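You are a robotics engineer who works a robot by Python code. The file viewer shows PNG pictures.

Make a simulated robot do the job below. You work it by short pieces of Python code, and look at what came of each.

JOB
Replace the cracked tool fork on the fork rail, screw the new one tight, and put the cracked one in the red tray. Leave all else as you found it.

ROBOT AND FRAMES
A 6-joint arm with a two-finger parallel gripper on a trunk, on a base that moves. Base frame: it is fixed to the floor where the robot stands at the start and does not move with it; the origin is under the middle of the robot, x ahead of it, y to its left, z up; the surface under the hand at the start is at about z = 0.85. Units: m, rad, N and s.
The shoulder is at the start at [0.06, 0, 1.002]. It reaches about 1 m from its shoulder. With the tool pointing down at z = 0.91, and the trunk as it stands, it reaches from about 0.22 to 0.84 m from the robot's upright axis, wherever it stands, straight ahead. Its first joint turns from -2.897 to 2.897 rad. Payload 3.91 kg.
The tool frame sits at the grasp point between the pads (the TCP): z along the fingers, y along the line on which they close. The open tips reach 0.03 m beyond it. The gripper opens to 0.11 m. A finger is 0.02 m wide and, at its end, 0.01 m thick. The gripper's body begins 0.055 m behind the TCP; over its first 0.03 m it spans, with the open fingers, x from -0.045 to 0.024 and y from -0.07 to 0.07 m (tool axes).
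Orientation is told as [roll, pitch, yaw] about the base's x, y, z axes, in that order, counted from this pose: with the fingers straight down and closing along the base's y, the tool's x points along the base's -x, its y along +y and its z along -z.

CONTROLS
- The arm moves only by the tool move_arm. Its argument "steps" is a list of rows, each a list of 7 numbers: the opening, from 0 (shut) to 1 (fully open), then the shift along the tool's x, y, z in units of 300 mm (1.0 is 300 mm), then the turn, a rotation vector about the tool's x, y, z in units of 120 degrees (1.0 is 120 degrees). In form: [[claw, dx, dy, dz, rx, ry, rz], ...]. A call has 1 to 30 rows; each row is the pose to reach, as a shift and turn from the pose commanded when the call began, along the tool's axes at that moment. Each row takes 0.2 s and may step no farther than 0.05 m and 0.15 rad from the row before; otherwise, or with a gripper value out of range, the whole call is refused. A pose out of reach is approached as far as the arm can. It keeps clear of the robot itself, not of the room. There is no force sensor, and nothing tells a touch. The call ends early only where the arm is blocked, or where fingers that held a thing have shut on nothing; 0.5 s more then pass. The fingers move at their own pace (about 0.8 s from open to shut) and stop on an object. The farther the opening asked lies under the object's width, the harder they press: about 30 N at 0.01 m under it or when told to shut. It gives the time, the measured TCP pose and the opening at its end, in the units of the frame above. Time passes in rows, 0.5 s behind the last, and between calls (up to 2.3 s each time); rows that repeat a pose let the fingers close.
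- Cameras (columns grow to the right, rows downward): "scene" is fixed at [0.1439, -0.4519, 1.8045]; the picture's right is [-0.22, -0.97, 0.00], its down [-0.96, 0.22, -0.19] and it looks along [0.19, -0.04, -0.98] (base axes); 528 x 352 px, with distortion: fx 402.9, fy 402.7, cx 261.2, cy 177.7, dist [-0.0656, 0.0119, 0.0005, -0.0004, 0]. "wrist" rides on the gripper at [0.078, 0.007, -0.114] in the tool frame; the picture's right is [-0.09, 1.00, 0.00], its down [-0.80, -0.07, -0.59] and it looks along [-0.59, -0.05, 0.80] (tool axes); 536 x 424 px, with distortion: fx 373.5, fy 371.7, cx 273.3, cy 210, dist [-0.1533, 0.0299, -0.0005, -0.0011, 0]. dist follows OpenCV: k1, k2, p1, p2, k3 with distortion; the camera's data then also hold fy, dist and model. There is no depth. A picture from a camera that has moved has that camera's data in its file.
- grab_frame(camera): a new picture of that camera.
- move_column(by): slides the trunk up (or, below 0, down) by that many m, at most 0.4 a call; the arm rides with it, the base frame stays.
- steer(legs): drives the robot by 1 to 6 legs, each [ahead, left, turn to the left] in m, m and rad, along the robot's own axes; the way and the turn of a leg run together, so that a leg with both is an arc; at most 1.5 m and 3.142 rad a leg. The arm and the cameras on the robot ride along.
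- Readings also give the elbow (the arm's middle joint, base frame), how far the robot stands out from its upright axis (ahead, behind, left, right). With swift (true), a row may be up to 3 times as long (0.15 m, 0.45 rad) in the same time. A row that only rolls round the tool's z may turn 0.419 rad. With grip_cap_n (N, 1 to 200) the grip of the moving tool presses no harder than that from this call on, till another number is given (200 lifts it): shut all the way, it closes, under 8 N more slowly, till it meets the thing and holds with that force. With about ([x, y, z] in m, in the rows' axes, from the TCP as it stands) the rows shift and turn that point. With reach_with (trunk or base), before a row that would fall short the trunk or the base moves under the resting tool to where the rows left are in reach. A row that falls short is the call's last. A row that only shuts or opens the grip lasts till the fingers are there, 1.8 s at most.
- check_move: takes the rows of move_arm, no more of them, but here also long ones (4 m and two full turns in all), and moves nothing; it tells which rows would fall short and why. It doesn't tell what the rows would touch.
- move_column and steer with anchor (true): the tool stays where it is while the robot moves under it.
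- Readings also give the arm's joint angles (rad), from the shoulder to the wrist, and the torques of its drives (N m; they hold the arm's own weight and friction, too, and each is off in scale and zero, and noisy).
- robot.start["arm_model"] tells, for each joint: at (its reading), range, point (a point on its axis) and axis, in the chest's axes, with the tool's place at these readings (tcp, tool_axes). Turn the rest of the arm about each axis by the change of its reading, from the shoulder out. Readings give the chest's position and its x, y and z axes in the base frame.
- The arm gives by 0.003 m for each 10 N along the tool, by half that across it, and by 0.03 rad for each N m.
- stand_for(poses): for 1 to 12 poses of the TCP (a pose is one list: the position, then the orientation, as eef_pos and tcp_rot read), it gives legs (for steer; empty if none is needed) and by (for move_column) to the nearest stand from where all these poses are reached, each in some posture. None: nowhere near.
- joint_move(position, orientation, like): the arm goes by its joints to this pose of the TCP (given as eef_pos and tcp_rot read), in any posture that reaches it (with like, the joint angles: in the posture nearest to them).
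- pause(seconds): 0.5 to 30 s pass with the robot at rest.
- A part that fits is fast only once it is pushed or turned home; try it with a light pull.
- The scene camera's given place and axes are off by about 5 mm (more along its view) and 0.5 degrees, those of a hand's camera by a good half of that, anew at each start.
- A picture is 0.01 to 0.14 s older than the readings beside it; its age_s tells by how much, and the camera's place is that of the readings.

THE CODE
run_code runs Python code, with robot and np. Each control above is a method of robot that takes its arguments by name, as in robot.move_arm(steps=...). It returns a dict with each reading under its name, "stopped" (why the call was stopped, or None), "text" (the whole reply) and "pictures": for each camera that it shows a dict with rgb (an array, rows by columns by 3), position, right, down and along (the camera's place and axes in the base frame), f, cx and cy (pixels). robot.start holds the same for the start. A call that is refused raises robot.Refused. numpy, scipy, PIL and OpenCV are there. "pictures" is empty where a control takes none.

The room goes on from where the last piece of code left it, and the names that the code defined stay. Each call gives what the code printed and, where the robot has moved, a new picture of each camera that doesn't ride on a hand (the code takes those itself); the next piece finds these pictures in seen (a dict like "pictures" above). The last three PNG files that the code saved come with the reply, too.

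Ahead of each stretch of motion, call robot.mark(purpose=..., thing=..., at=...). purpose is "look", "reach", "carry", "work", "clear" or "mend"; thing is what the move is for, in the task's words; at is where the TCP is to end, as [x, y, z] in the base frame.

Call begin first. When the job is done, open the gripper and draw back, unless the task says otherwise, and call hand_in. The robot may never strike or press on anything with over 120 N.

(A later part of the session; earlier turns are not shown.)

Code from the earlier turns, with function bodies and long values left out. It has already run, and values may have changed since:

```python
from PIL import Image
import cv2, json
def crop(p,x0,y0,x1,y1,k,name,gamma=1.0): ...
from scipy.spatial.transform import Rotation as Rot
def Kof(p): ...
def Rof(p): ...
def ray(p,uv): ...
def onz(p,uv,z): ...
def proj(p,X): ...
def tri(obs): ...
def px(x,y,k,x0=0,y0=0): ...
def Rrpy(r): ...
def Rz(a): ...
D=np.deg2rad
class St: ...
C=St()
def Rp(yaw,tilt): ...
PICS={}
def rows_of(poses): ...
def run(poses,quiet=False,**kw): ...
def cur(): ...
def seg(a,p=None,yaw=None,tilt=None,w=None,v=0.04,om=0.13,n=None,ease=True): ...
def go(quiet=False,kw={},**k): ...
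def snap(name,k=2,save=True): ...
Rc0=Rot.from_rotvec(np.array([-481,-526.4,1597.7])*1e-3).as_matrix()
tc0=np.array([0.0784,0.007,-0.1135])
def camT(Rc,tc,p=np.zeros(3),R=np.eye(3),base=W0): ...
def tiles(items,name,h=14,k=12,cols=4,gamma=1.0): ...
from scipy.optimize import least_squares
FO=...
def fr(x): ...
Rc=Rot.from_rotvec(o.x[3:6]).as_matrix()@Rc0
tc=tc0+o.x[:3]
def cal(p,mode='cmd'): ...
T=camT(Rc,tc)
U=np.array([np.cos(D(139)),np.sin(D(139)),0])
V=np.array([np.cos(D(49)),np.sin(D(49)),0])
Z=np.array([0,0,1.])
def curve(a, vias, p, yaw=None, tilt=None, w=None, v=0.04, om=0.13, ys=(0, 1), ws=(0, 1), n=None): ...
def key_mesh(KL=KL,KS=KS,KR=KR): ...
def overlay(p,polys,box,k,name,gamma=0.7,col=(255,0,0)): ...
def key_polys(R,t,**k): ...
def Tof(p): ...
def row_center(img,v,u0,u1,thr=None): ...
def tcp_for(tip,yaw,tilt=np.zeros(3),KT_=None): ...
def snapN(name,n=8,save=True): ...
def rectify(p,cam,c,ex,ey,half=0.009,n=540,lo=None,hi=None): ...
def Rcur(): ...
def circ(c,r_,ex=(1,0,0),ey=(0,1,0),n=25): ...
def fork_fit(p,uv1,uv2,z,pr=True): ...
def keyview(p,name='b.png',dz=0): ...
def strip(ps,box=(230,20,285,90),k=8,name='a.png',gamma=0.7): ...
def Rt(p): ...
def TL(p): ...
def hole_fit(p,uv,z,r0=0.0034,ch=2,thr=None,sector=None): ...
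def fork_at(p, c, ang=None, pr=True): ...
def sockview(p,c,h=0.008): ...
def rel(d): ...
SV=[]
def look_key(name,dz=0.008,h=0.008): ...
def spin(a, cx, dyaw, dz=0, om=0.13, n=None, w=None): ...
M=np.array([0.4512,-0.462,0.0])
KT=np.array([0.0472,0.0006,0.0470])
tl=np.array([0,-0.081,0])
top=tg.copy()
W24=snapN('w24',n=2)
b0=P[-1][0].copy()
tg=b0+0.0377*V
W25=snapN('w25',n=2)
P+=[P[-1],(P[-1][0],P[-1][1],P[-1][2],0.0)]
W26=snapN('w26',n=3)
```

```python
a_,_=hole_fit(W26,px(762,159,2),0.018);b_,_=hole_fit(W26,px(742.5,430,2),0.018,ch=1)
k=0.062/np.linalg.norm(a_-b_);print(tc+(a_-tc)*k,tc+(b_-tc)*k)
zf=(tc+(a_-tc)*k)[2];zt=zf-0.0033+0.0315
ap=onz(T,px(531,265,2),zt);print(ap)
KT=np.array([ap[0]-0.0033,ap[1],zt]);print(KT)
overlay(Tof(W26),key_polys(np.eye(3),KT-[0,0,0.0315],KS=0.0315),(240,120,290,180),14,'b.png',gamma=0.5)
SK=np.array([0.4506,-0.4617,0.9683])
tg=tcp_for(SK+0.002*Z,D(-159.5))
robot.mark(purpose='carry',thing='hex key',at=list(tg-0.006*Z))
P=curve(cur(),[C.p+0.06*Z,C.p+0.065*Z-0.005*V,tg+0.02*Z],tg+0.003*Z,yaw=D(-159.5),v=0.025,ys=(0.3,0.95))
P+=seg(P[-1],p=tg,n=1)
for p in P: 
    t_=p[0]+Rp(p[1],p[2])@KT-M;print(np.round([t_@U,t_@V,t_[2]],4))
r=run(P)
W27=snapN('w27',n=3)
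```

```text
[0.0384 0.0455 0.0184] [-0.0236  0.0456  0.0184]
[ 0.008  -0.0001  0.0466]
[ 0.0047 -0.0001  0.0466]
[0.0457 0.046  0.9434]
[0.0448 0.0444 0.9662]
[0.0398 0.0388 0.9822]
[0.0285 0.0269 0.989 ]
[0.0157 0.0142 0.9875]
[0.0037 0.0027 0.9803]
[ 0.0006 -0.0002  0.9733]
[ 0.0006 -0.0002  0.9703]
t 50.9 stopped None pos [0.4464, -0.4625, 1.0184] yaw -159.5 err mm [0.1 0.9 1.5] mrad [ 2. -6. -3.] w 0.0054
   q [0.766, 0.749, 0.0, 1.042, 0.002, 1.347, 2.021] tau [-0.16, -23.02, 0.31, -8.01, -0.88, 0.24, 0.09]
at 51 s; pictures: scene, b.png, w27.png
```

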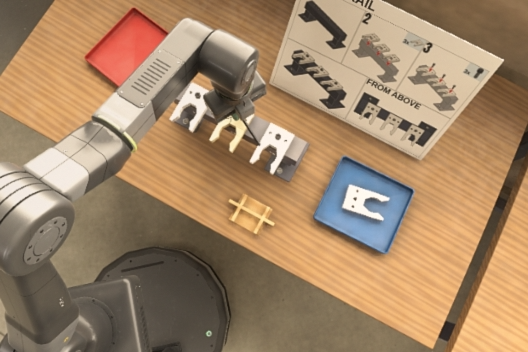

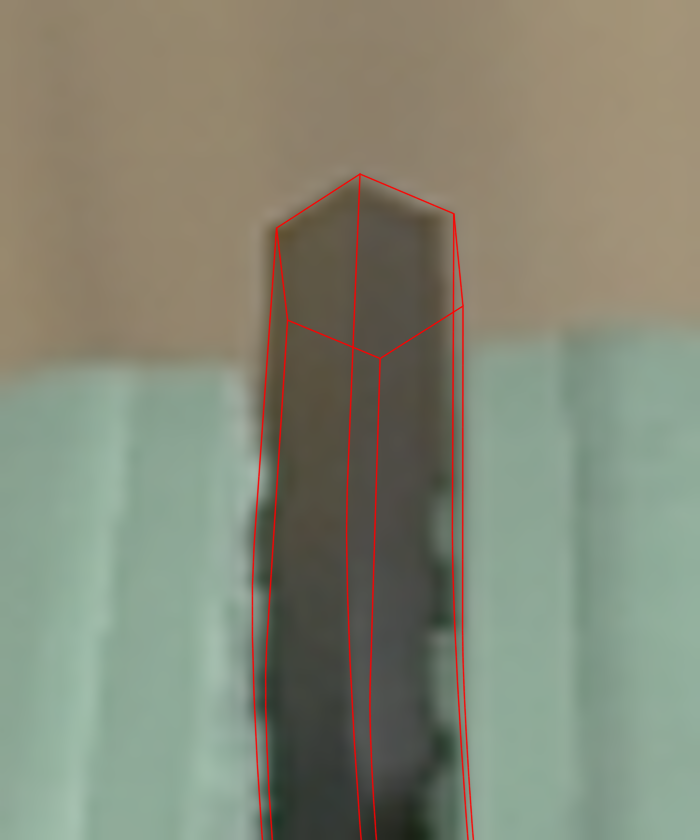

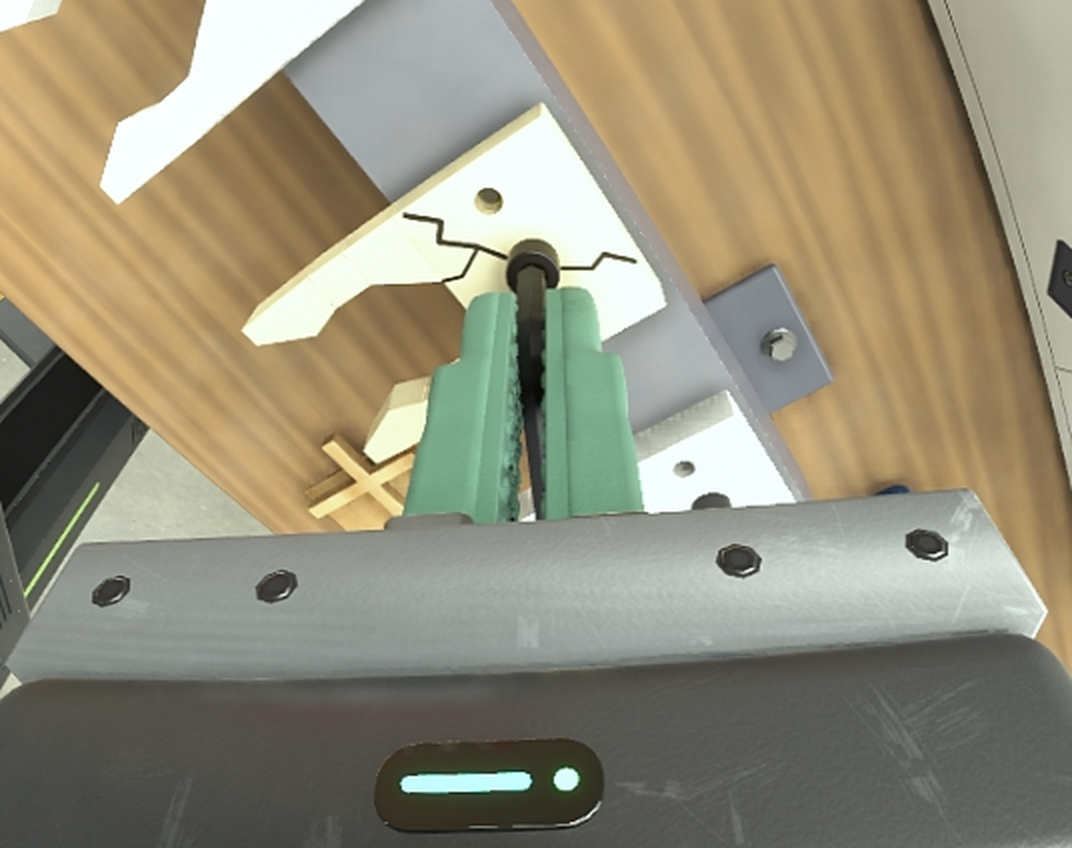

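```python
KT=np.array([0.0045,-0.0002,0.0466])
def look_key2(name,dz,h=0.008,p=None,ch=1,far=0.081):
    p=p or snapN(name,n=3,save=False);T=TL(p);t_=T['position'];k=Rt(p)@KT;c=k+[0,0,dz]
    ang=p['cmd'][1]-D(-131.0);d=np.array([np.cos(ang),np.sin(ang),0])
    a,_=hole_fit(p,proj(T,c+0.019*d)[0],c[2],ch=ch);b,_=hole_fit(p,proj(T,c-far*d)[0],c[2],ch=ch)
    s_=(0.019+far)/np.linalg.norm(a-b);a2=t_+(a-t_)*s_;b2=t_+(b-t_)*s_
    dd=(a2-b2)/np.linalg.norm(a2-b2);c2=a2-0.019*dd;c1=a-0.019*dd
    print('head top - tip: by scale',np.round((c2-[0,0,h]-k)*1e3,2),'at given z',np.round((c1-[0,0,h]-k)*1e3,2),'ang %.2f'%np.rad2deg(np.arctan2(dd[1],dd[0])))
    a=rectify(p,T,c2-[0,0,h],[0,1,0],[1,0,0],n=450,lo=10,hi=130).copy()
    cv2.circle(a,(225,225),int(6.5*25),(255,0,0),1)
    cv2.polylines(a,[np.int32([[225+86.6*np.sin(t),225-86.6*np.cos(t)] for t in D(60)*np.arange(6)])],True,(255,0,0),1)
    SV.append(a);Image.fromarray(np.hstack(SV[-3:])).save('a.png');return p,c2
SV=[]
_=look_key2('w27',0.0105,p=W27)
```

```text
head top - tip: by scale [-0.05  0.28  1.94] at given z [-0.25  0.21  2.5 ] ang -28.52
at 51 s; pictures: a.png
```

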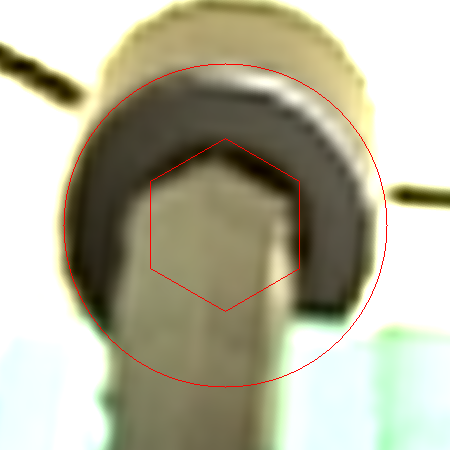

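```python
robot.mark(purpose='work',thing='screw of the cracked fork',at=list(C.p-0.007*Z))
r=go(p=rel([0,0.1,3.6]),n=4)
W28,c=look_key2('w28',0.0068)
```

```text
t 52.0 stopped None pos [0.4458, -0.4635, 1.0155] yaw -159.5 err mm [-0.5 -0.   2.2] mrad [ 3. -5. -3.] w 0.0054
   q [0.766, 0.752, 0.0, 1.044, 0.003, 1.344, 2.019] tau [0.02, -21.73, 0.14, -8.07, -0.85, 0.08, -0.07]
head top - tip: by scale [-0.6   0.45 -0.45] at given z [-0.33  0.54 -1.2 ] ang -28.88
at 52 s; pictures: scene, a.png
```

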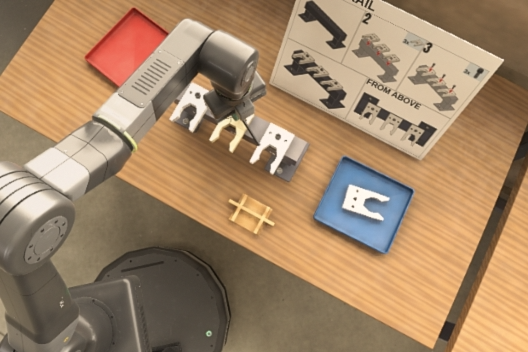

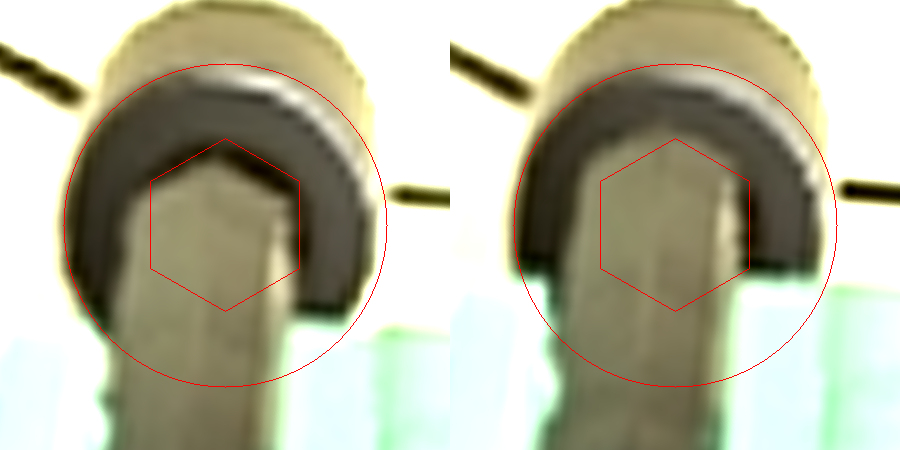

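```python
r=go(p=rel([-0.7,0.45,0.5]),n=3)
W29,c=look_key2('w29',0.0062)
```

```text
t 52.9 stopped None pos [0.4449, -0.4625, 1.0123] yaw -159.5 err mm [-0.9  1.7 -0.5] mrad [ 5. -4. -4.] w 0.0054
   q [0.768, 0.754, 0.0, 1.045, 0.003, 1.342, 2.018] tau [0.28, -23.73, -0.08, -9.39, -1.12, -0.03, -0.03]
head top - tip: by scale [ 0.5   0.03 -2.74] at given z [ 0.17 -0.08 -1.8 ] ang -28.84
at 53 s; pictures: scene, a.png
```

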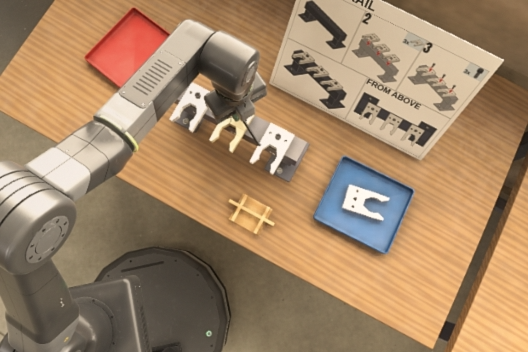

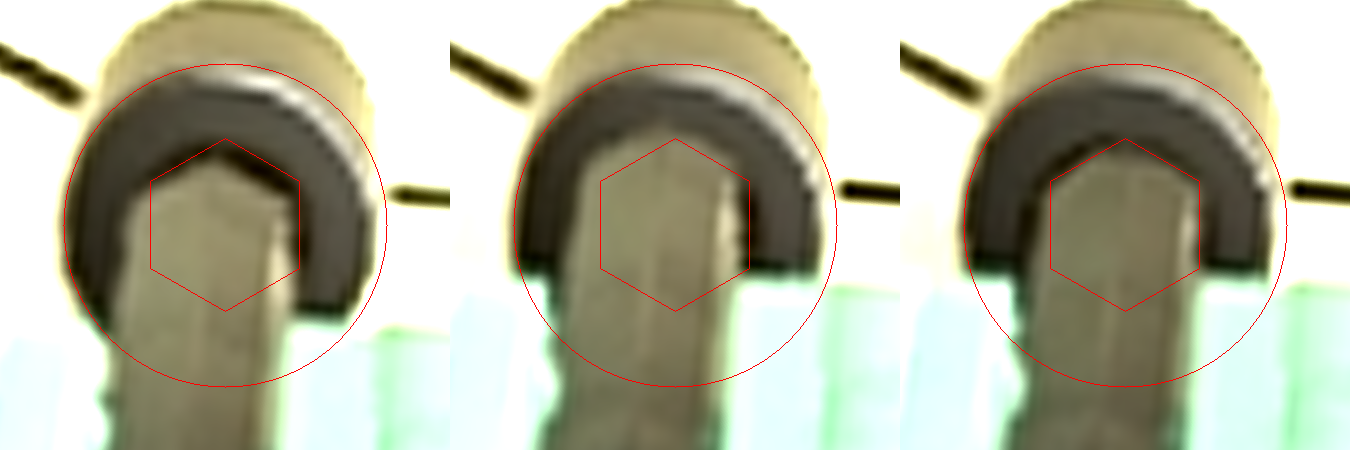

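```python
r=go(p=rel([0.15,0,3.8]),n=3)
W30,c=look_key2('w30',0.003)
```

```text
t 53.6 stopped None pos [0.446, -0.4639, 1.0102] yaw -159.5 err mm [0.1 0.2 1.2] mrad [ 2. -5. -3.] w 0.0054
   q [0.768, 0.756, 0.0, 1.052, 0.002, 1.332, 2.019] tau [-1.04, -21.81, 0.42, -7.41, -0.81, 0.16, 0.06]
head top - tip: by scale [ 0.53  0.02 -5.03] at given z [ 0.52  0.01 -5.  ] ang -28.83
at 54 s; pictures: scene, a.png
```

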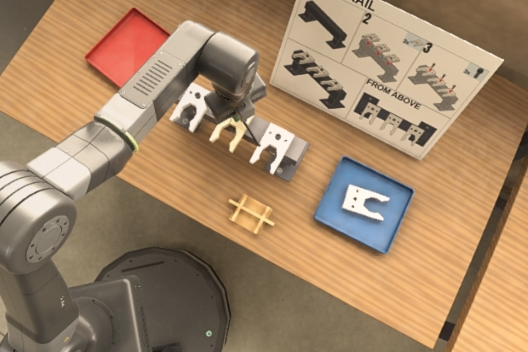

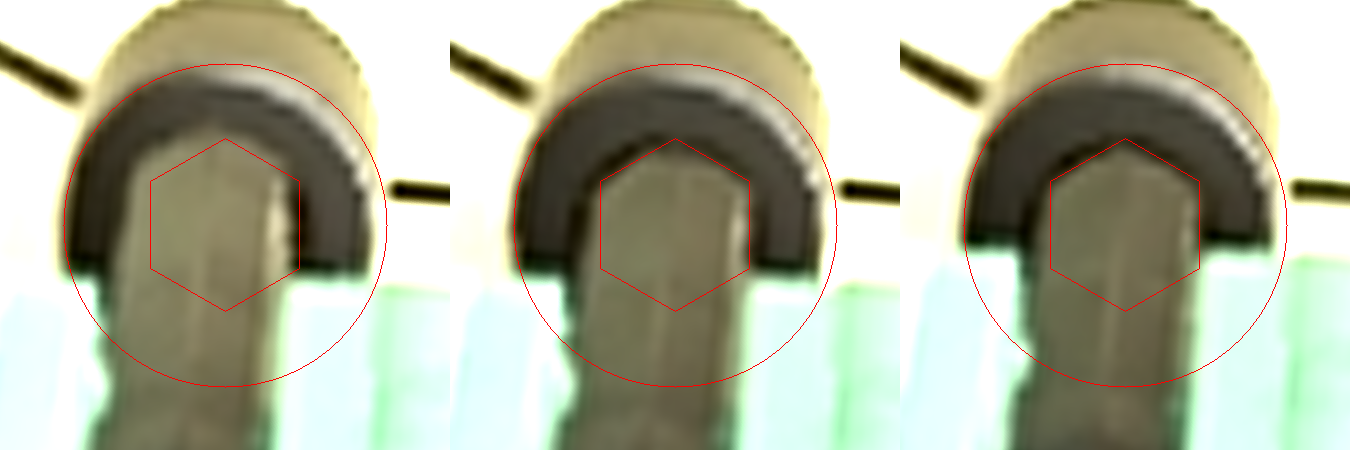

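```python
cx=(0.0048,-0.0002)
SEAT=cur()
r=run(spin(cur(),cx,D(14),n=4))
W31=snapN('w31',n=2)
```

```text
t 54.7 stopped None pos [0.4454, -0.4646, 1.0093] yaw -145.5 err mm [-1.1  0.5  0.3] mrad [ 1. -0. -4.] w 0.0054
   q [0.768, 0.757, 0.0, 1.047, 0.0, 1.333, 1.777] tau [-0.67, -21.69, 0.07, -7.38, -0.8, 0.52, 0.12]
at 55 s; pictures: scene, w31.png
```

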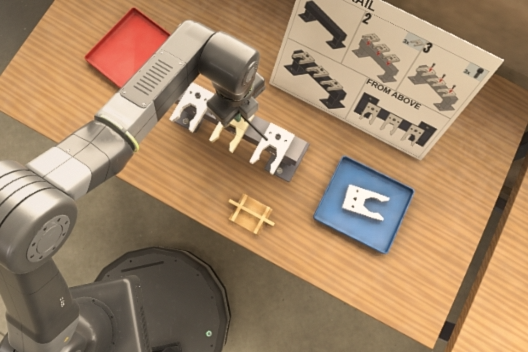

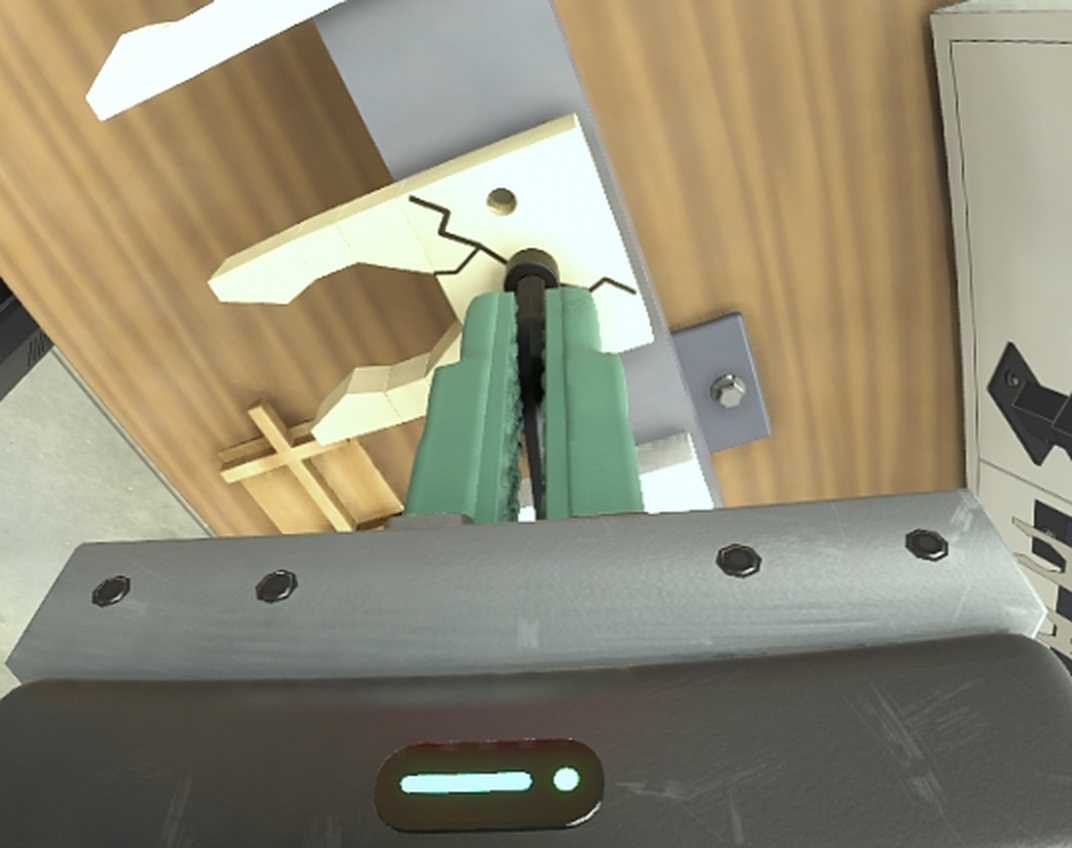

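```python
r=run(spin(cur(),cx,D(12),n=3))
W32=snapN('w32',n=2,save=False)
strip([W30,W31,W32],box=(235,110,300,265),k=6,gamma=0.5)
```

```text
t 55.6 stopped None pos [0.4464, -0.4647, 1.0111] yaw -133.5 err mm [-0.8  1.1  2.1] mrad [ 1. -1. -1.] w 0.0054
   q [0.768, 0.761, 0.0, 1.042, 0.002, 1.337, 1.564] tau [-1.28, -22.44, 0.13, -6.82, -0.76, 0.24, 0.03]
at 56 s; pictures: scene, a.png
```

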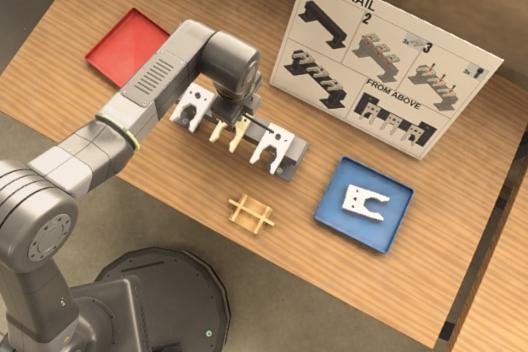

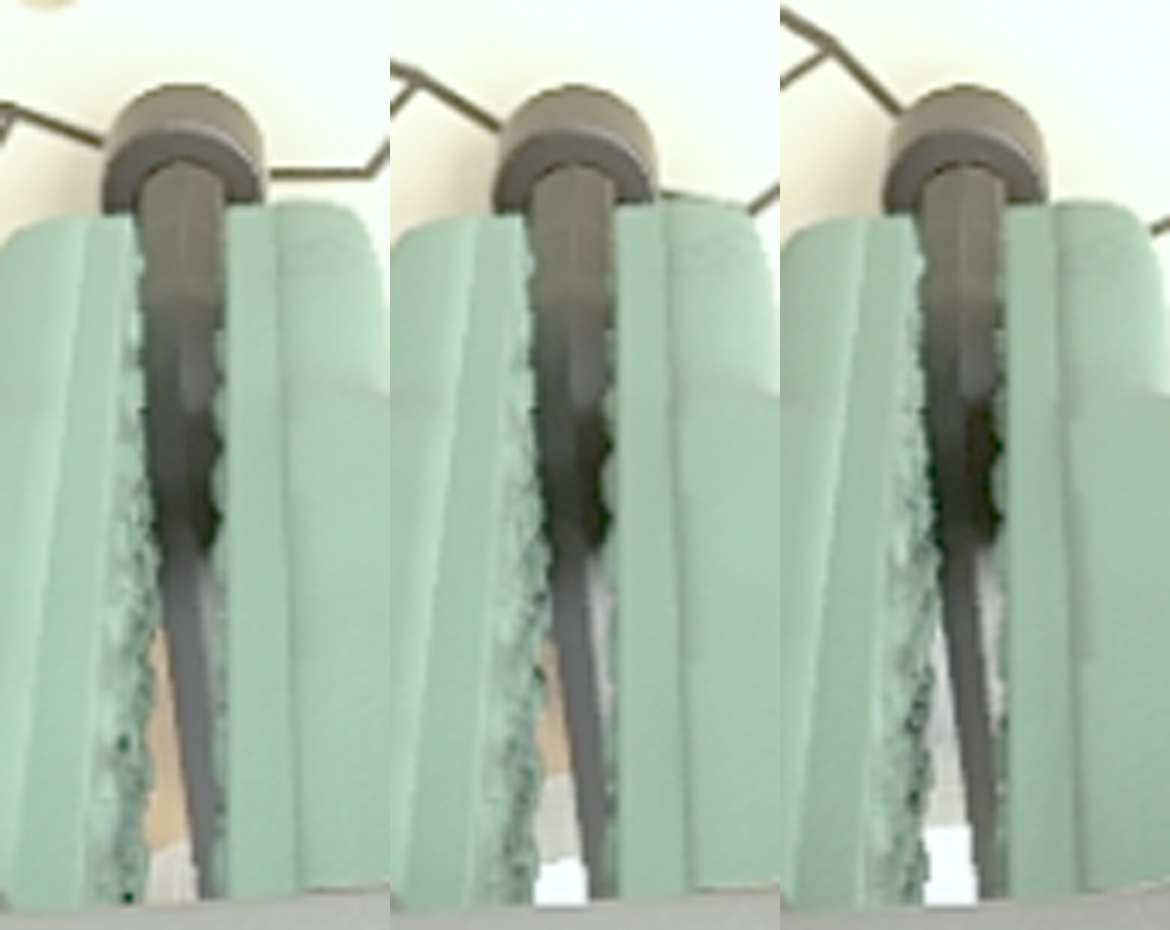

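```python
r=run(spin(cur(),cx,D(49)-C.yaw,dz=0.0006,om=0.145))
W33=snapN('w33',n=3)
strip([W30,W33],box=(235,105,300,165),k=10,gamma=0.6)
```

```text
t 60.5 stopped None pos [0.4555, -0.4551, 1.0106] yaw 49.0 err mm [2.1 3.4 1. ] mrad [  8. -11.   2.] w 0.0054
   q [0.754, 0.756, 0.0, 1.045, 0.016, 1.335, -1.614] tau [2.89, -21.87, 0.12, -7.24, -2.4, 0.77, 0.04]
at 60 s; pictures: scene, w33.png, a.png
```

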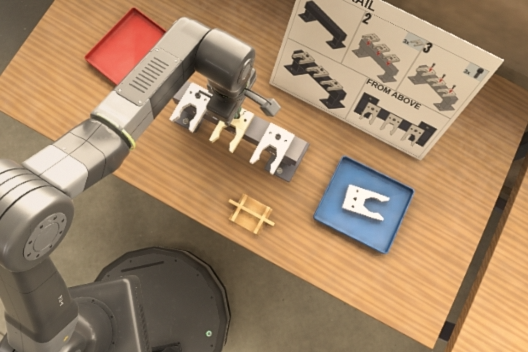

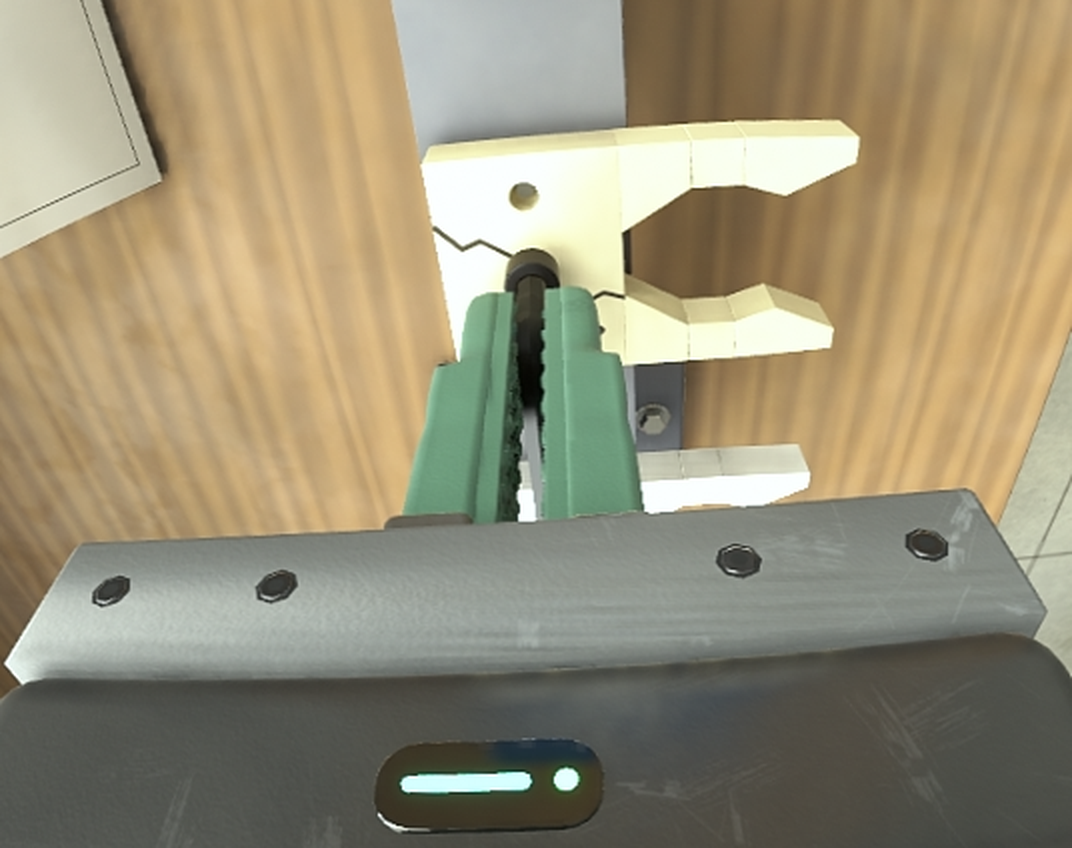

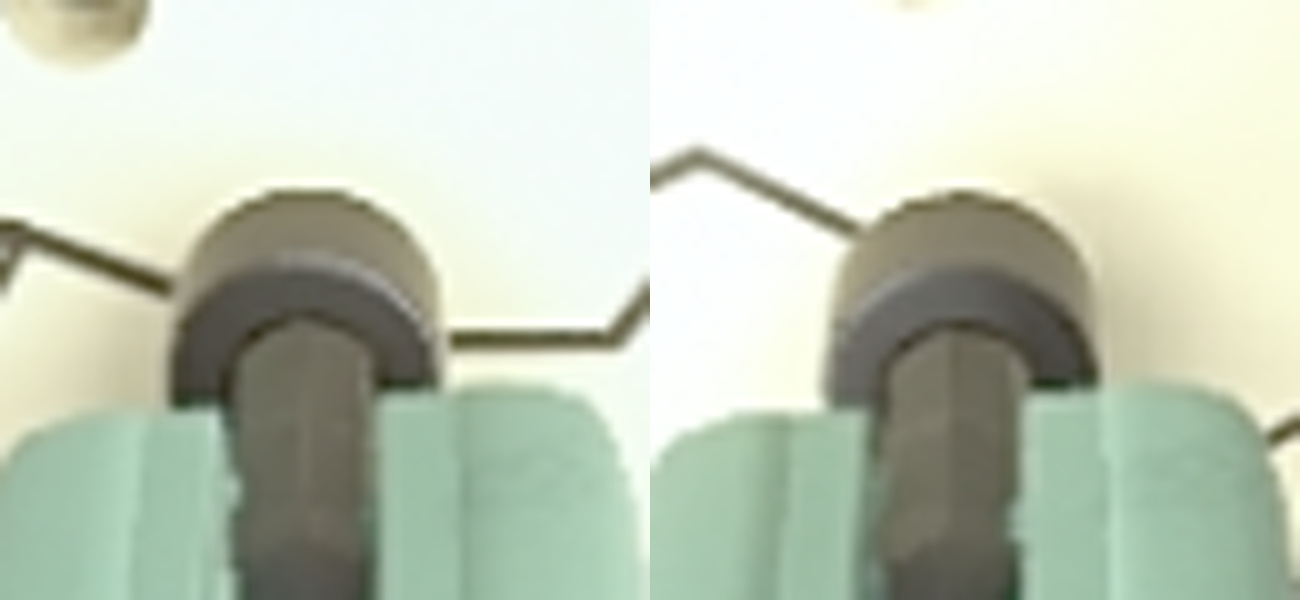

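```python
OBS=[]  # picture, hole index along the rail (mm), pixel
def addobs(name,lst):
    p=PICS[name];z=p['cmd'][0][2]-0.9605
    for v_,uv in lst:
        c,r_=hole_fit(p,px(*uv,2),z,ch=1);OBS.append((name,v_,proj(TL(p),c)[0]))
addobs('w0',[(-119,(459.5,487.5))])
addobs('w1',[(-19,(562.7,501)),(19,(644.5,488))])
addobs('w7',[(119,(724,209.5)),(81,(719,351))])
addobs('w8',[(119,(744.5,238.5)),(81,(736.5,389))])
addobs('w11',[(119,(766,236)),(81,(758,391))])
addobs('w12',[(-19,(589,163))])
addobs('w13',[(19,(463,22)),(-19,(557,160)),(-81,(680,345)),(-119,(738,436))])
addobs('w15',[(19,(467,22)),(-19,(562,161)),(-81,(684,345)),(-119,(741,436))])
addobs('w24',[(19,(747,239)),(-19,(737,380))])
addobs('w25',[(81,(745,134)),(19,(732,390))])
addobs('w26',[(81,(762,159)),(19,(742.5,430))])
addobs('w27',[(19,(488,201)),(-81,(684,468))])
addobs('w31',[(19,(501,202))])
addobs('w33',[(-19,(524,196))])
def readpose(p):
    R1=Rof(p)@Rc0.T;p1=p['position']-R1@tc0
    return (p1+p['read'][0])/2,Rot.from_matrix([R1,Rrpy(p['read'][1])]).mean().as_matrix()
def bundle(fingers=True,xfree=False):
    names=sorted({o[0] for o in OBS});RP={n:readpose(PICS[n]) for n in names}
    def f(x):
        Rc_=Rot.from_rotvec(x[3:6]).as_matrix()@Rc0;tc_=tc0+x[:3];m=x[6:9];a=x[9];v_=np.array([np.cos(a),np.sin(a),0])
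        res=[x[:3]/0.003,x[3:6]/0.005];cams={}
        for i,n in enumerate(names):
            e=x[12+6*i:18+6*i];res+=[e[:3]/0.0005,e[3:]/0.0015]
            cams[n]=camT(Rc_,tc_,RP[n][0]+e[:3],Rot.from_rotvec(e[3:]).as_matrix()@RP[n][1])
        for n,s_,uv in OBS: res.append((proj(cams[n],m+v_*s_*1e-3)[0]-uv)/0.2)
        T_=camT(Rc_,tc_)
        res+=[(proj(T_,[sx*x[10]+x[11],sy*w/2,0.03])[0]-uv)/(1.0 if fingers else 100) for w,sx,sy,uv in FO]
        res.append([x[11]/(0.01 if xfree else 0.0001)])
        return np.concatenate(res)
    x0=np.r_[tc-tc0,0,0,0,0.451,-0.461,0.961,D(49),0.0095,0,np.zeros(6*len(names))]
    o=least_squares(f,x0,x_scale=1e-3);sd=np.sqrt(np.diag(np.linalg.inv(o.jac.T@o.jac)))
    print('cost',round(2*o.cost,1),np.round(o.x[:12]*1e3,2),'\n  sd',np.round(sd[:12]*1e3,2));return o.x,names
x1,_=bundle();x2,_=bundle(True,True);x3,names=bundle(False,True)
```

```text
cost 53.1 [   3.8     2.96   -2.98   -0.94    0.59   -2.91  450.97 -460.27  961.53  859.31    9.66    0.11] 
  sd [0.35 0.41 0.38 2.26 1.81 1.63 0.2  0.19 0.43 1.7  0.16 0.1 ]
cost 36.0 [   4.5     2.89   -1.72   -0.7    -0.06   -3.72  451.31 -459.97  960.2   860.11    9.48    1.59] 
  sd [0.39 0.4  0.48 2.25 1.82 1.64 0.22 0.2  0.53 1.7  0.16 0.37]
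cost 27.8 [   4.57    2.89    0.44    0.2    -0.16   -4.86  451.34 -459.91  958.03  861.2    10.24    0.77] 
  sd [ 0.39  0.58  2.78  2.66  1.84  2.06  0.25  0.24  2.78  2.08 14.78  8.48]
at 60 s; pictures: none, as the robot has not moved
```

```python
def bundle():
    names=sorted({o[0] for o in OBS});RP={n:readpose(PICS[n]) for n in names}
    def f(x):
        Rc_=Rot.from_rotvec(x[3:6]).as_matrix()@Rc0;tc_=tc0+x[:3];m=x[6:9];a=x[9];v_=np.array([np.cos(a),np.sin(a),0])
        res=[x[:3]/0.003,x[3:6]/0.005];cams={}
        for i,n in enumerate(names):
            e=x[12+6*i:18+6*i];res+=[e[:3]/0.0005,e[3:]/0.0015]
            cams[n]=camT(Rc_,tc_,RP[n][0]+e[:3],Rot.from_rotvec(e[3:]).as_matrix()@RP[n][1])
        for n,s_,uv in OBS: res.append((proj(cams[n],m+v_*s_*1e-3)[0]-uv)/0.2)
        T_=camT(Rc_,tc_)
        res+=[(proj(T_,[sx*x[10],sy*(w+x[11])/2,0.03])[0]-uv)/0.6 for w,sx,sy,uv in FO]
        return np.concatenate(res)
    x0=np.r_[tc-tc0,0,0,0,0.451,-0.461,0.961,D(49),0.0095,0,np.zeros(6*len(names))]
    o=least_squares(f,x0,x_scale=1e-3);sd=np.sqrt(np.diag(np.linalg.inv(o.jac.T@o.jac)))
    print('cost',round(2*o.cost,1),np.round(o.x[:12]*1e3,2),'\n  sd',np.round(sd[:12]*1e3,2))
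    for i,n in enumerate(names):
        e=o.x[12+6*i:18+6*i];c_=PICS[n]['cmd']
        print(n,'true-cmd',np.round((RP[n][0]+e[:3]-c_[0])*1e3,1),np.round(Rot.from_matrix(Rot.from_rotvec(e[3:]).as_matrix()@RP[n][1]@Rp(c_[1],c_[2]).T).as_rotvec()*1e3,1))
    return o.x
x=bundle()
Rc_old,tc_old=Rc,tc
Rc=Rot.from_rotvec(x[3:6]).as_matrix()@Rc0;tc=tc0+x[:3];T=camT(Rc,tc);MT=x[6:9].copy()
for p in (W30,W31,W32,W33):
    cm=cal(p,'read');print(p['cmd'][1],cm['position']-Rof(cm)@Rc.T@tc)
```

```text
cost 37.7 [   4.41    3.16   -4.44   -0.72   -0.     -2.58  451.33 -460.12  962.91  859.01    9.65    1.6 ] 
  sd [0.36 0.37 0.41 2.02 1.81 1.36 0.21 0.18 0.44 1.46 0.1  0.26]
w0 true-cmd [-0.   0.1 -0.3] [ 1.7 -0.5  0.7]
w1 true-cmd [-0.7  0.6 -0.2] [-0.5 -1.  -1.3]
w11 true-cmd [-0.4  1.6  0.2] [-2.3  0.5  1.4]
w12 true-cmd [-1.1  1.4 -1.3] [ 0.1  2.2 -0.7]
w13 true-cmd [-0.8  0.9 -0.6] [ 3.6  0.1 -1.8]
w15 true-cmd [-1.4  1.5 -0.2] [ 3.2 -0.   0.3]
w24 true-cmd [-1.   1.7 -0.7] [ 3.9 -1.2 -5.4]
w25 true-cmd [-0.3  1.7  0.5] [-2.   6.7  0.5]
w26 true-cmd [-0.3  1.6 -0. ] [-0.9  1.5  1. ]
w27 true-cmd [-0.5  1.3  0.5] [ 1.9 -4.1 -1.1]
w31 true-cmd [-0.4  1.2  0.2] [-0.2 -0.5 -3.6]
w33 true-cmd [1.4 3.  0.8] [  7.7 -11.2   1.9]
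w7 true-cmd [-0.6  0.4  0.5] [ 1.7 -0.9 -2.4]
w8 true-cmd [ 0.   1.4 -0.6] [ 1.6  0.2 -1.9]
-2.7838001569309556 [ 0.4454 -0.4629  1.01  ]
-2.5394540616517496 [ 0.4459 -0.4636  1.0092]
-2.33001455141243 [ 0.447  -0.4641  1.0111]
0.8552113334772216 [ 0.4551 -0.455   1.0106]
at 60 s; pictures: none, as the robot has not moved
```

```python
aV=x[9];V=np.array([np.cos(aV),np.sin(aV),0]);U=np.array([-V[1],V[0],0]);YF=aV-np.pi
M=np.array([0.4519,-0.4614,0.0]);ZF=0.9629
KT=np.array([0.0063,0.0,0.0440])
p0=tcp_for(M,C.yaw);p0[2]=C.p[2]+0.001
tg=tcp_for(M+0.046*U-0.147*V,aV);tg[2]=0.9785
robot.mark(purpose='carry',thing='hex key',at=list(tg))
P=[(p0,C.yaw,C.tilt,0.0)]
P+=seg(P[-1],p=p0+0.010*Z,n=2)
top=tg.copy();top[2]=1.035
P+=curve(P[-1],[P[-1][0]+0.012*Z,top+0.02*V,top+0.005*Z,top-0.01*Z],tg+0.012*Z,yaw=aV,v=0.028)
for p in P: 
    t_=p[0]+Rp(p[1],p[2])@KT-M;print(np.round([t_@U,t_@V,t_[2]],4))
r=run(P)
W34=snapN('w34',n=2)
```

```text
[0.     0.     0.9666]
[0.     0.     0.9716]
[0.     0.     0.9766]
[ 0.004  -0.0112  0.9819]
[ 0.0128 -0.0366  0.9857]
[ 0.0214 -0.0622  0.9879]
[ 0.0297 -0.0879  0.9891]
[ 0.0376 -0.1139  0.9887]
[ 0.0444 -0.1389  0.9821]
[ 0.046  -0.1469  0.9573]
[ 0.046  -0.147   0.9465]
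t 63.1 stopped None pos [0.3245, -0.5367, 0.9895] yaw 49.2 err mm [-0.7  1.2 -1. ] mrad [ 1.  2. -5.] w 0.0054
   q [1.004, 0.764, 0.0, 1.094, -0.002, 1.281, -1.857] tau [-0.74, -23.42, 0.26, -7.79, -0.94, 0.22, 0.1]
at 63 s; pictures: scene, w34.png
```

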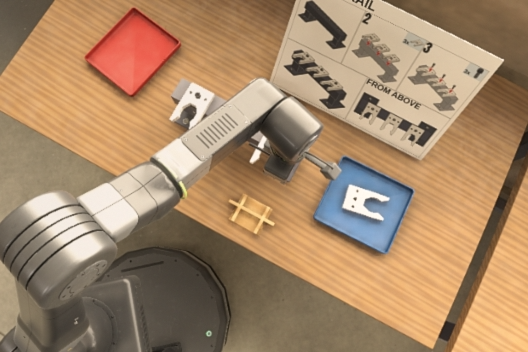

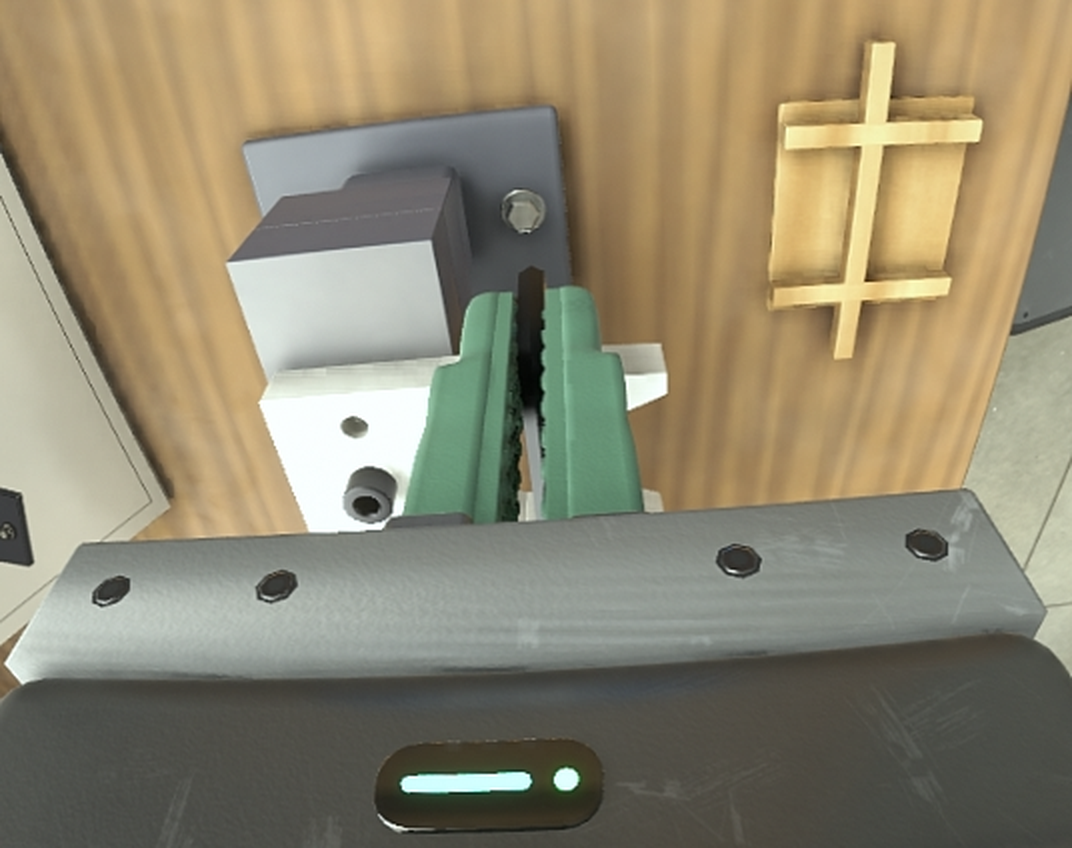

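```python
print(hole_fit(W34,px(354,427,2),0.9895-ZF))
P=seg(cur(),p=tg,n=3)
P+=[P[-1],(P[-1][0],P[-1][1],P[-1][2],0.015)]
r=run(P);PARK=cur()
W35=snapN('w35',n=2)
tg=M+Z*1.016
robot.mark(purpose='reach',thing='screw of the cracked fork',at=list(M+Z*0.9945))
P=seg(cur(),p=C.p+0.024*Z,n=2)
P+=curve(P[-1],[P[-1][0]+0.025*Z,tg+0.02*Z-0.03*V],tg,yaw=D(-15),w=0.024,v=0.025,om=0.14,ys=(0.1,1),ws=(0.1,0.6))
r=run(P)
W36=snapN('w36',n=3)
```

```text
(array([-0.0214, -0.0462,  0.0266]), np.float64(0.003512089188773487))
t 64.6 stopped None pos [0.3238, -0.5366, 0.9796] yaw 49.2 err mm [-1.4  1.3  1.1] mrad [1. 3. 3.] w 0.0154
   q [1.004, 0.778, 0.0, 1.107, 0.0, 1.258, -1.866] tau [-0.32, -24.5, 0.21, -7.82, -0.9, 0.29, 0.07]
t 67.4 stopped None pos [0.4528, -0.4587, 1.0163] yaw -15.0 err mm [0.9 2.7 0.3] mrad [ 1.  3. -1.] w 0.0245
   q [0.756, 0.756, 0.0, 1.037, -0.003, 1.351, -0.492] tau [-0.38, -23.71, 0.39, -8.69, -0.92, 0.36, -0.04]
at 67 s; pictures: scene, w35.png, w36.png
```

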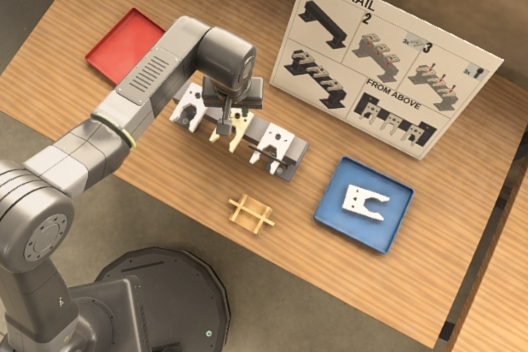

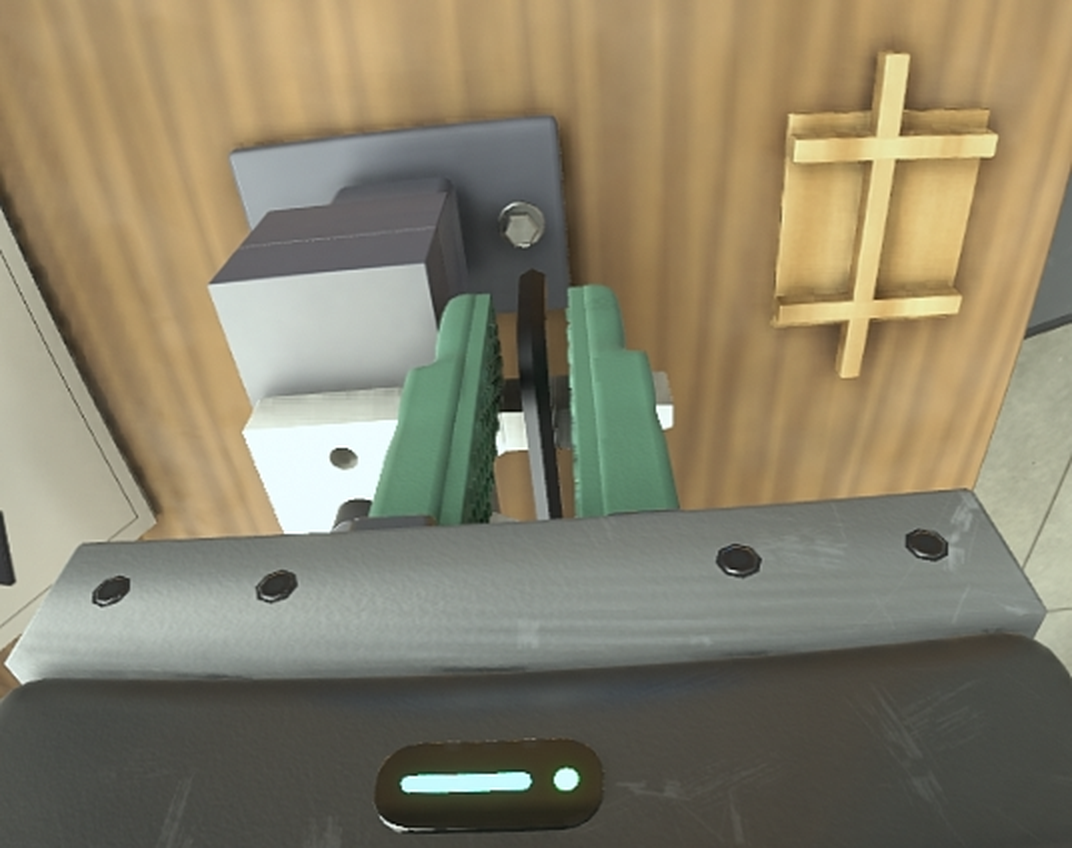

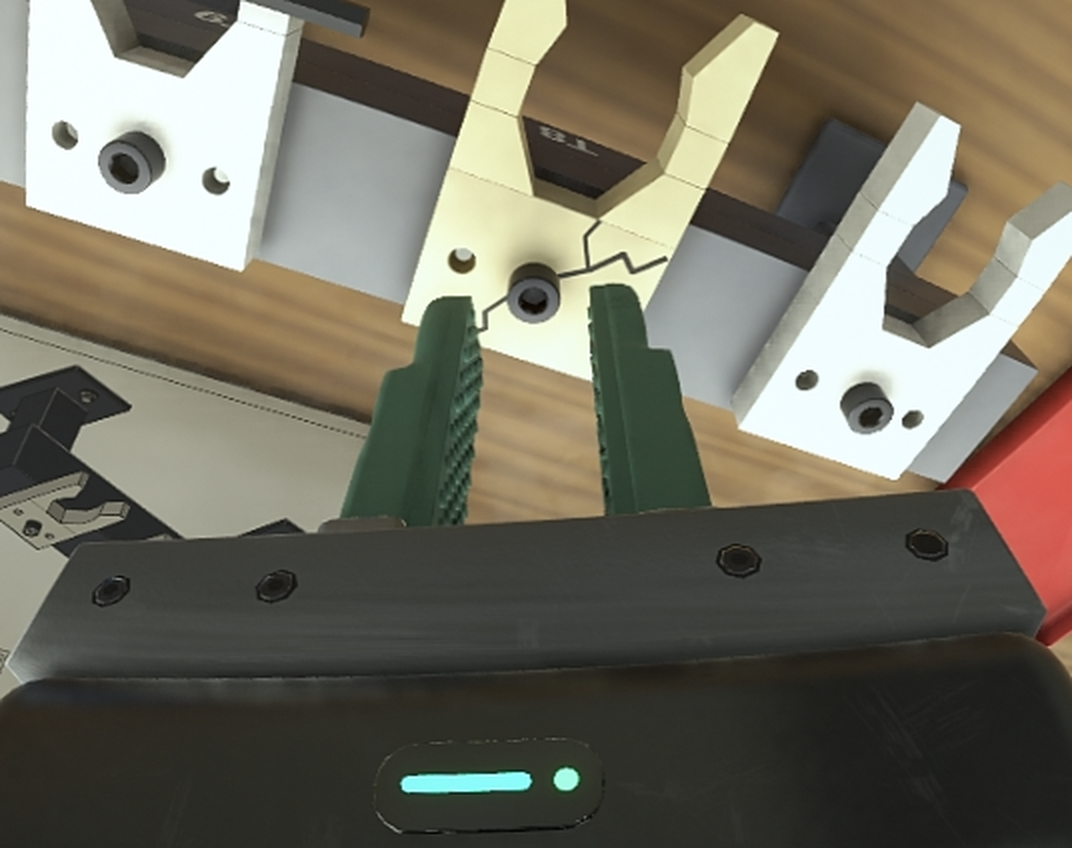

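```python
def railpose(p,pts,pr=True):
    # pts: ((u,v,z) mm in the rail frame, origin middle fork's hole on its top face), pixel; gives a camera in the rail frame (x=v, y=u, z up)
    p0,R_=readpose(p);B=np.stack([V,U,Z],1);O=np.array([MT[0],MT[1],ZF])
    def cam(e): return camT(Rc,tc,B.T@(p0+e[:3]-O),B.T@Rot.from_rotvec(e[3:]).as_matrix()@R_,p)
    def f(e):
        c_=cam(e);return np.concatenate([e[:3]/0.0008,e[3:]/0.002]+[(proj(c_,np.array([q[1],q[0],q[2]])*1e-3)[0]-uv)/0.3 for q,uv in pts])
    o=least_squares(f,np.zeros(6),x_scale=1e-3);c_=cam(o.x)
    c_['tcp']=B.T@(p0+o.x[:3]-O);c_['Rt']=B.T@Rot.from_rotvec(o.x[3:]).as_matrix()@R_
    if pr: print('tcp (v,u,z)',np.round(c_['tcp']*1e3,2),'e',np.round(o.x*1e3,1),'res px',np.round(o.fun[6:]*0.3,1))
    return c_
c36=railpose(W36,[((0,-119,0),px(64.5,135,2)),((0,-81,0),px(216,180,2)),((0,-19,0),px(461.5,261,2)),((0,81,0),px(806,380,2)),((0,119,0),px(912,419,2)),((0,-100,8),px(124,168,2)),((0,100,8),px(871,414,2))])
ims=[]
for v_,h in ((-0.1,0.008),(0,0.008),(0,0.009)):
    a=rectify(W36,c36,[v_,0,h],[1,0,0],[0,1,0],n=450,lo=10,hi=160).copy()
    cv2.circle(a,(225,225),int(6.3*25),(255,0,0),1);cv2.circle(a,(225,225),int(3.7*25),(255,0,0),1);ims.append(a)
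Image.fromarray(np.hstack(ims)).save('a.png')
crop(W36,210,110,310,180,12,'b.png',0.7)
```

```text
tcp (v,u,z) [ 0.29  0.03 53.14] e [-1.4 -0.3  0.   1.2 -0.1 -1.5] res px [ 0.2 -0.1 -0.3  0.4  0.  -0.5  0.2 -0.2  0.  -0.4  0.  -0.1 -0.2  0.8]
at 67 s; pictures: a.png, b.png
```

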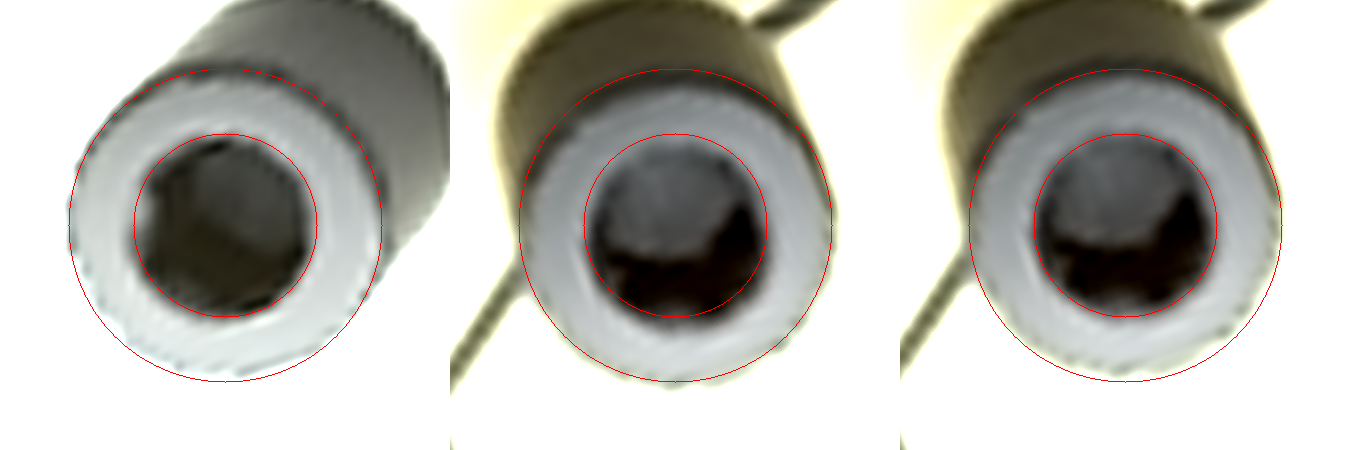

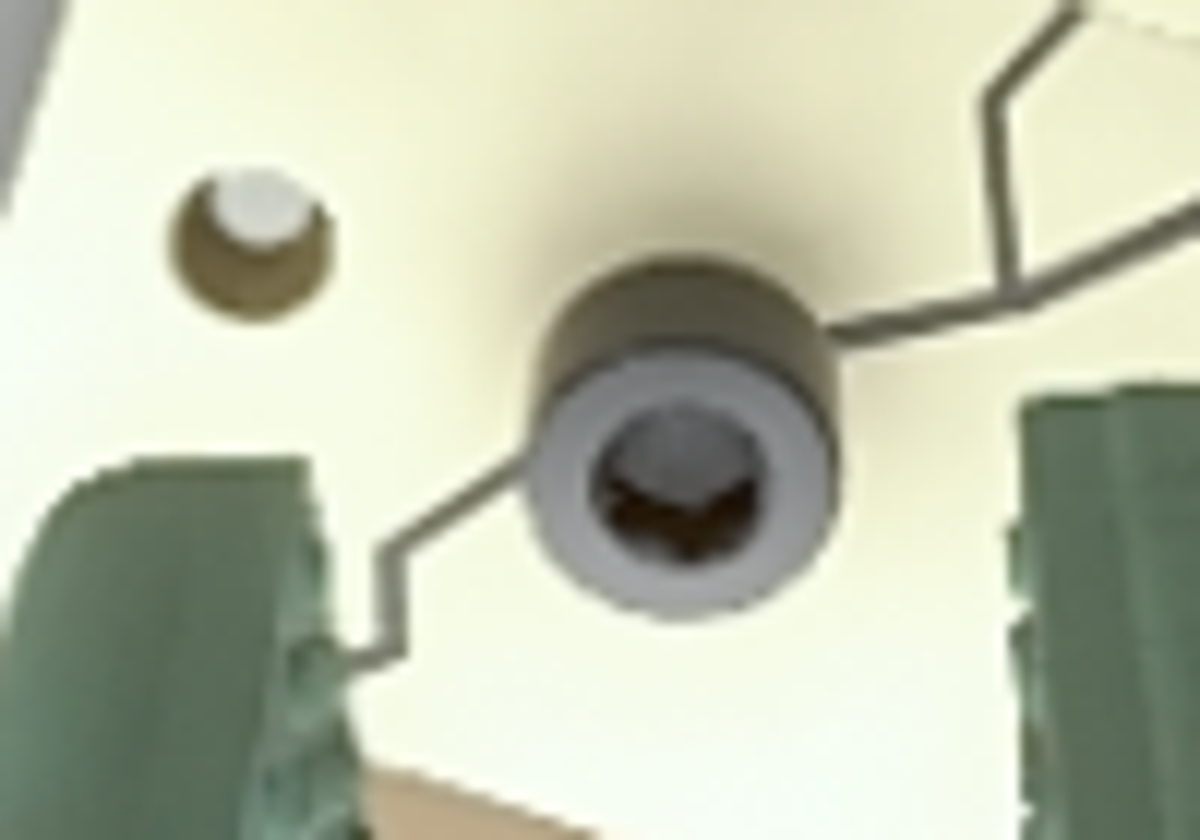

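```python
Y0,Y1=-3.683,2.167
def roll(a,yaw,dz=0,om=0.418,w=None):
    n=int(np.ceil(abs(yaw-a[1])/om-1e-9))
    return [(a[0]+Z*dz*t,a[1]+(yaw-a[1])*t,a[2],a[3] if w is None else w) for t in np.arange(1,n+1)/n]
def grip(a,w): return [(a[0],a[1],a[2],w)]
P=roll(cur(),Y0+0.42)
P+=seg(P[-1],p=M+Z*(ZF+0.0313),yaw=Y0,w=0.021,n=3,ease=False)
r=run(P)
W37=snapN('w37',n=2)
```

```text
t 70.1 stopped None pos [0.4514, -0.4597, 0.994] yaw -211.0 err mm [-0.5  1.7 -0.2] mrad [ 3. -1. -4.] w 0.0213
   q [0.757, 0.775, 0.0, 1.065, 0.003, 1.304, 2.929] tau [-0.38, -24.63, -0.64, -7.74, -1.0, 0.18, -0.02]
at 70 s; pictures: scene, w37.png
```

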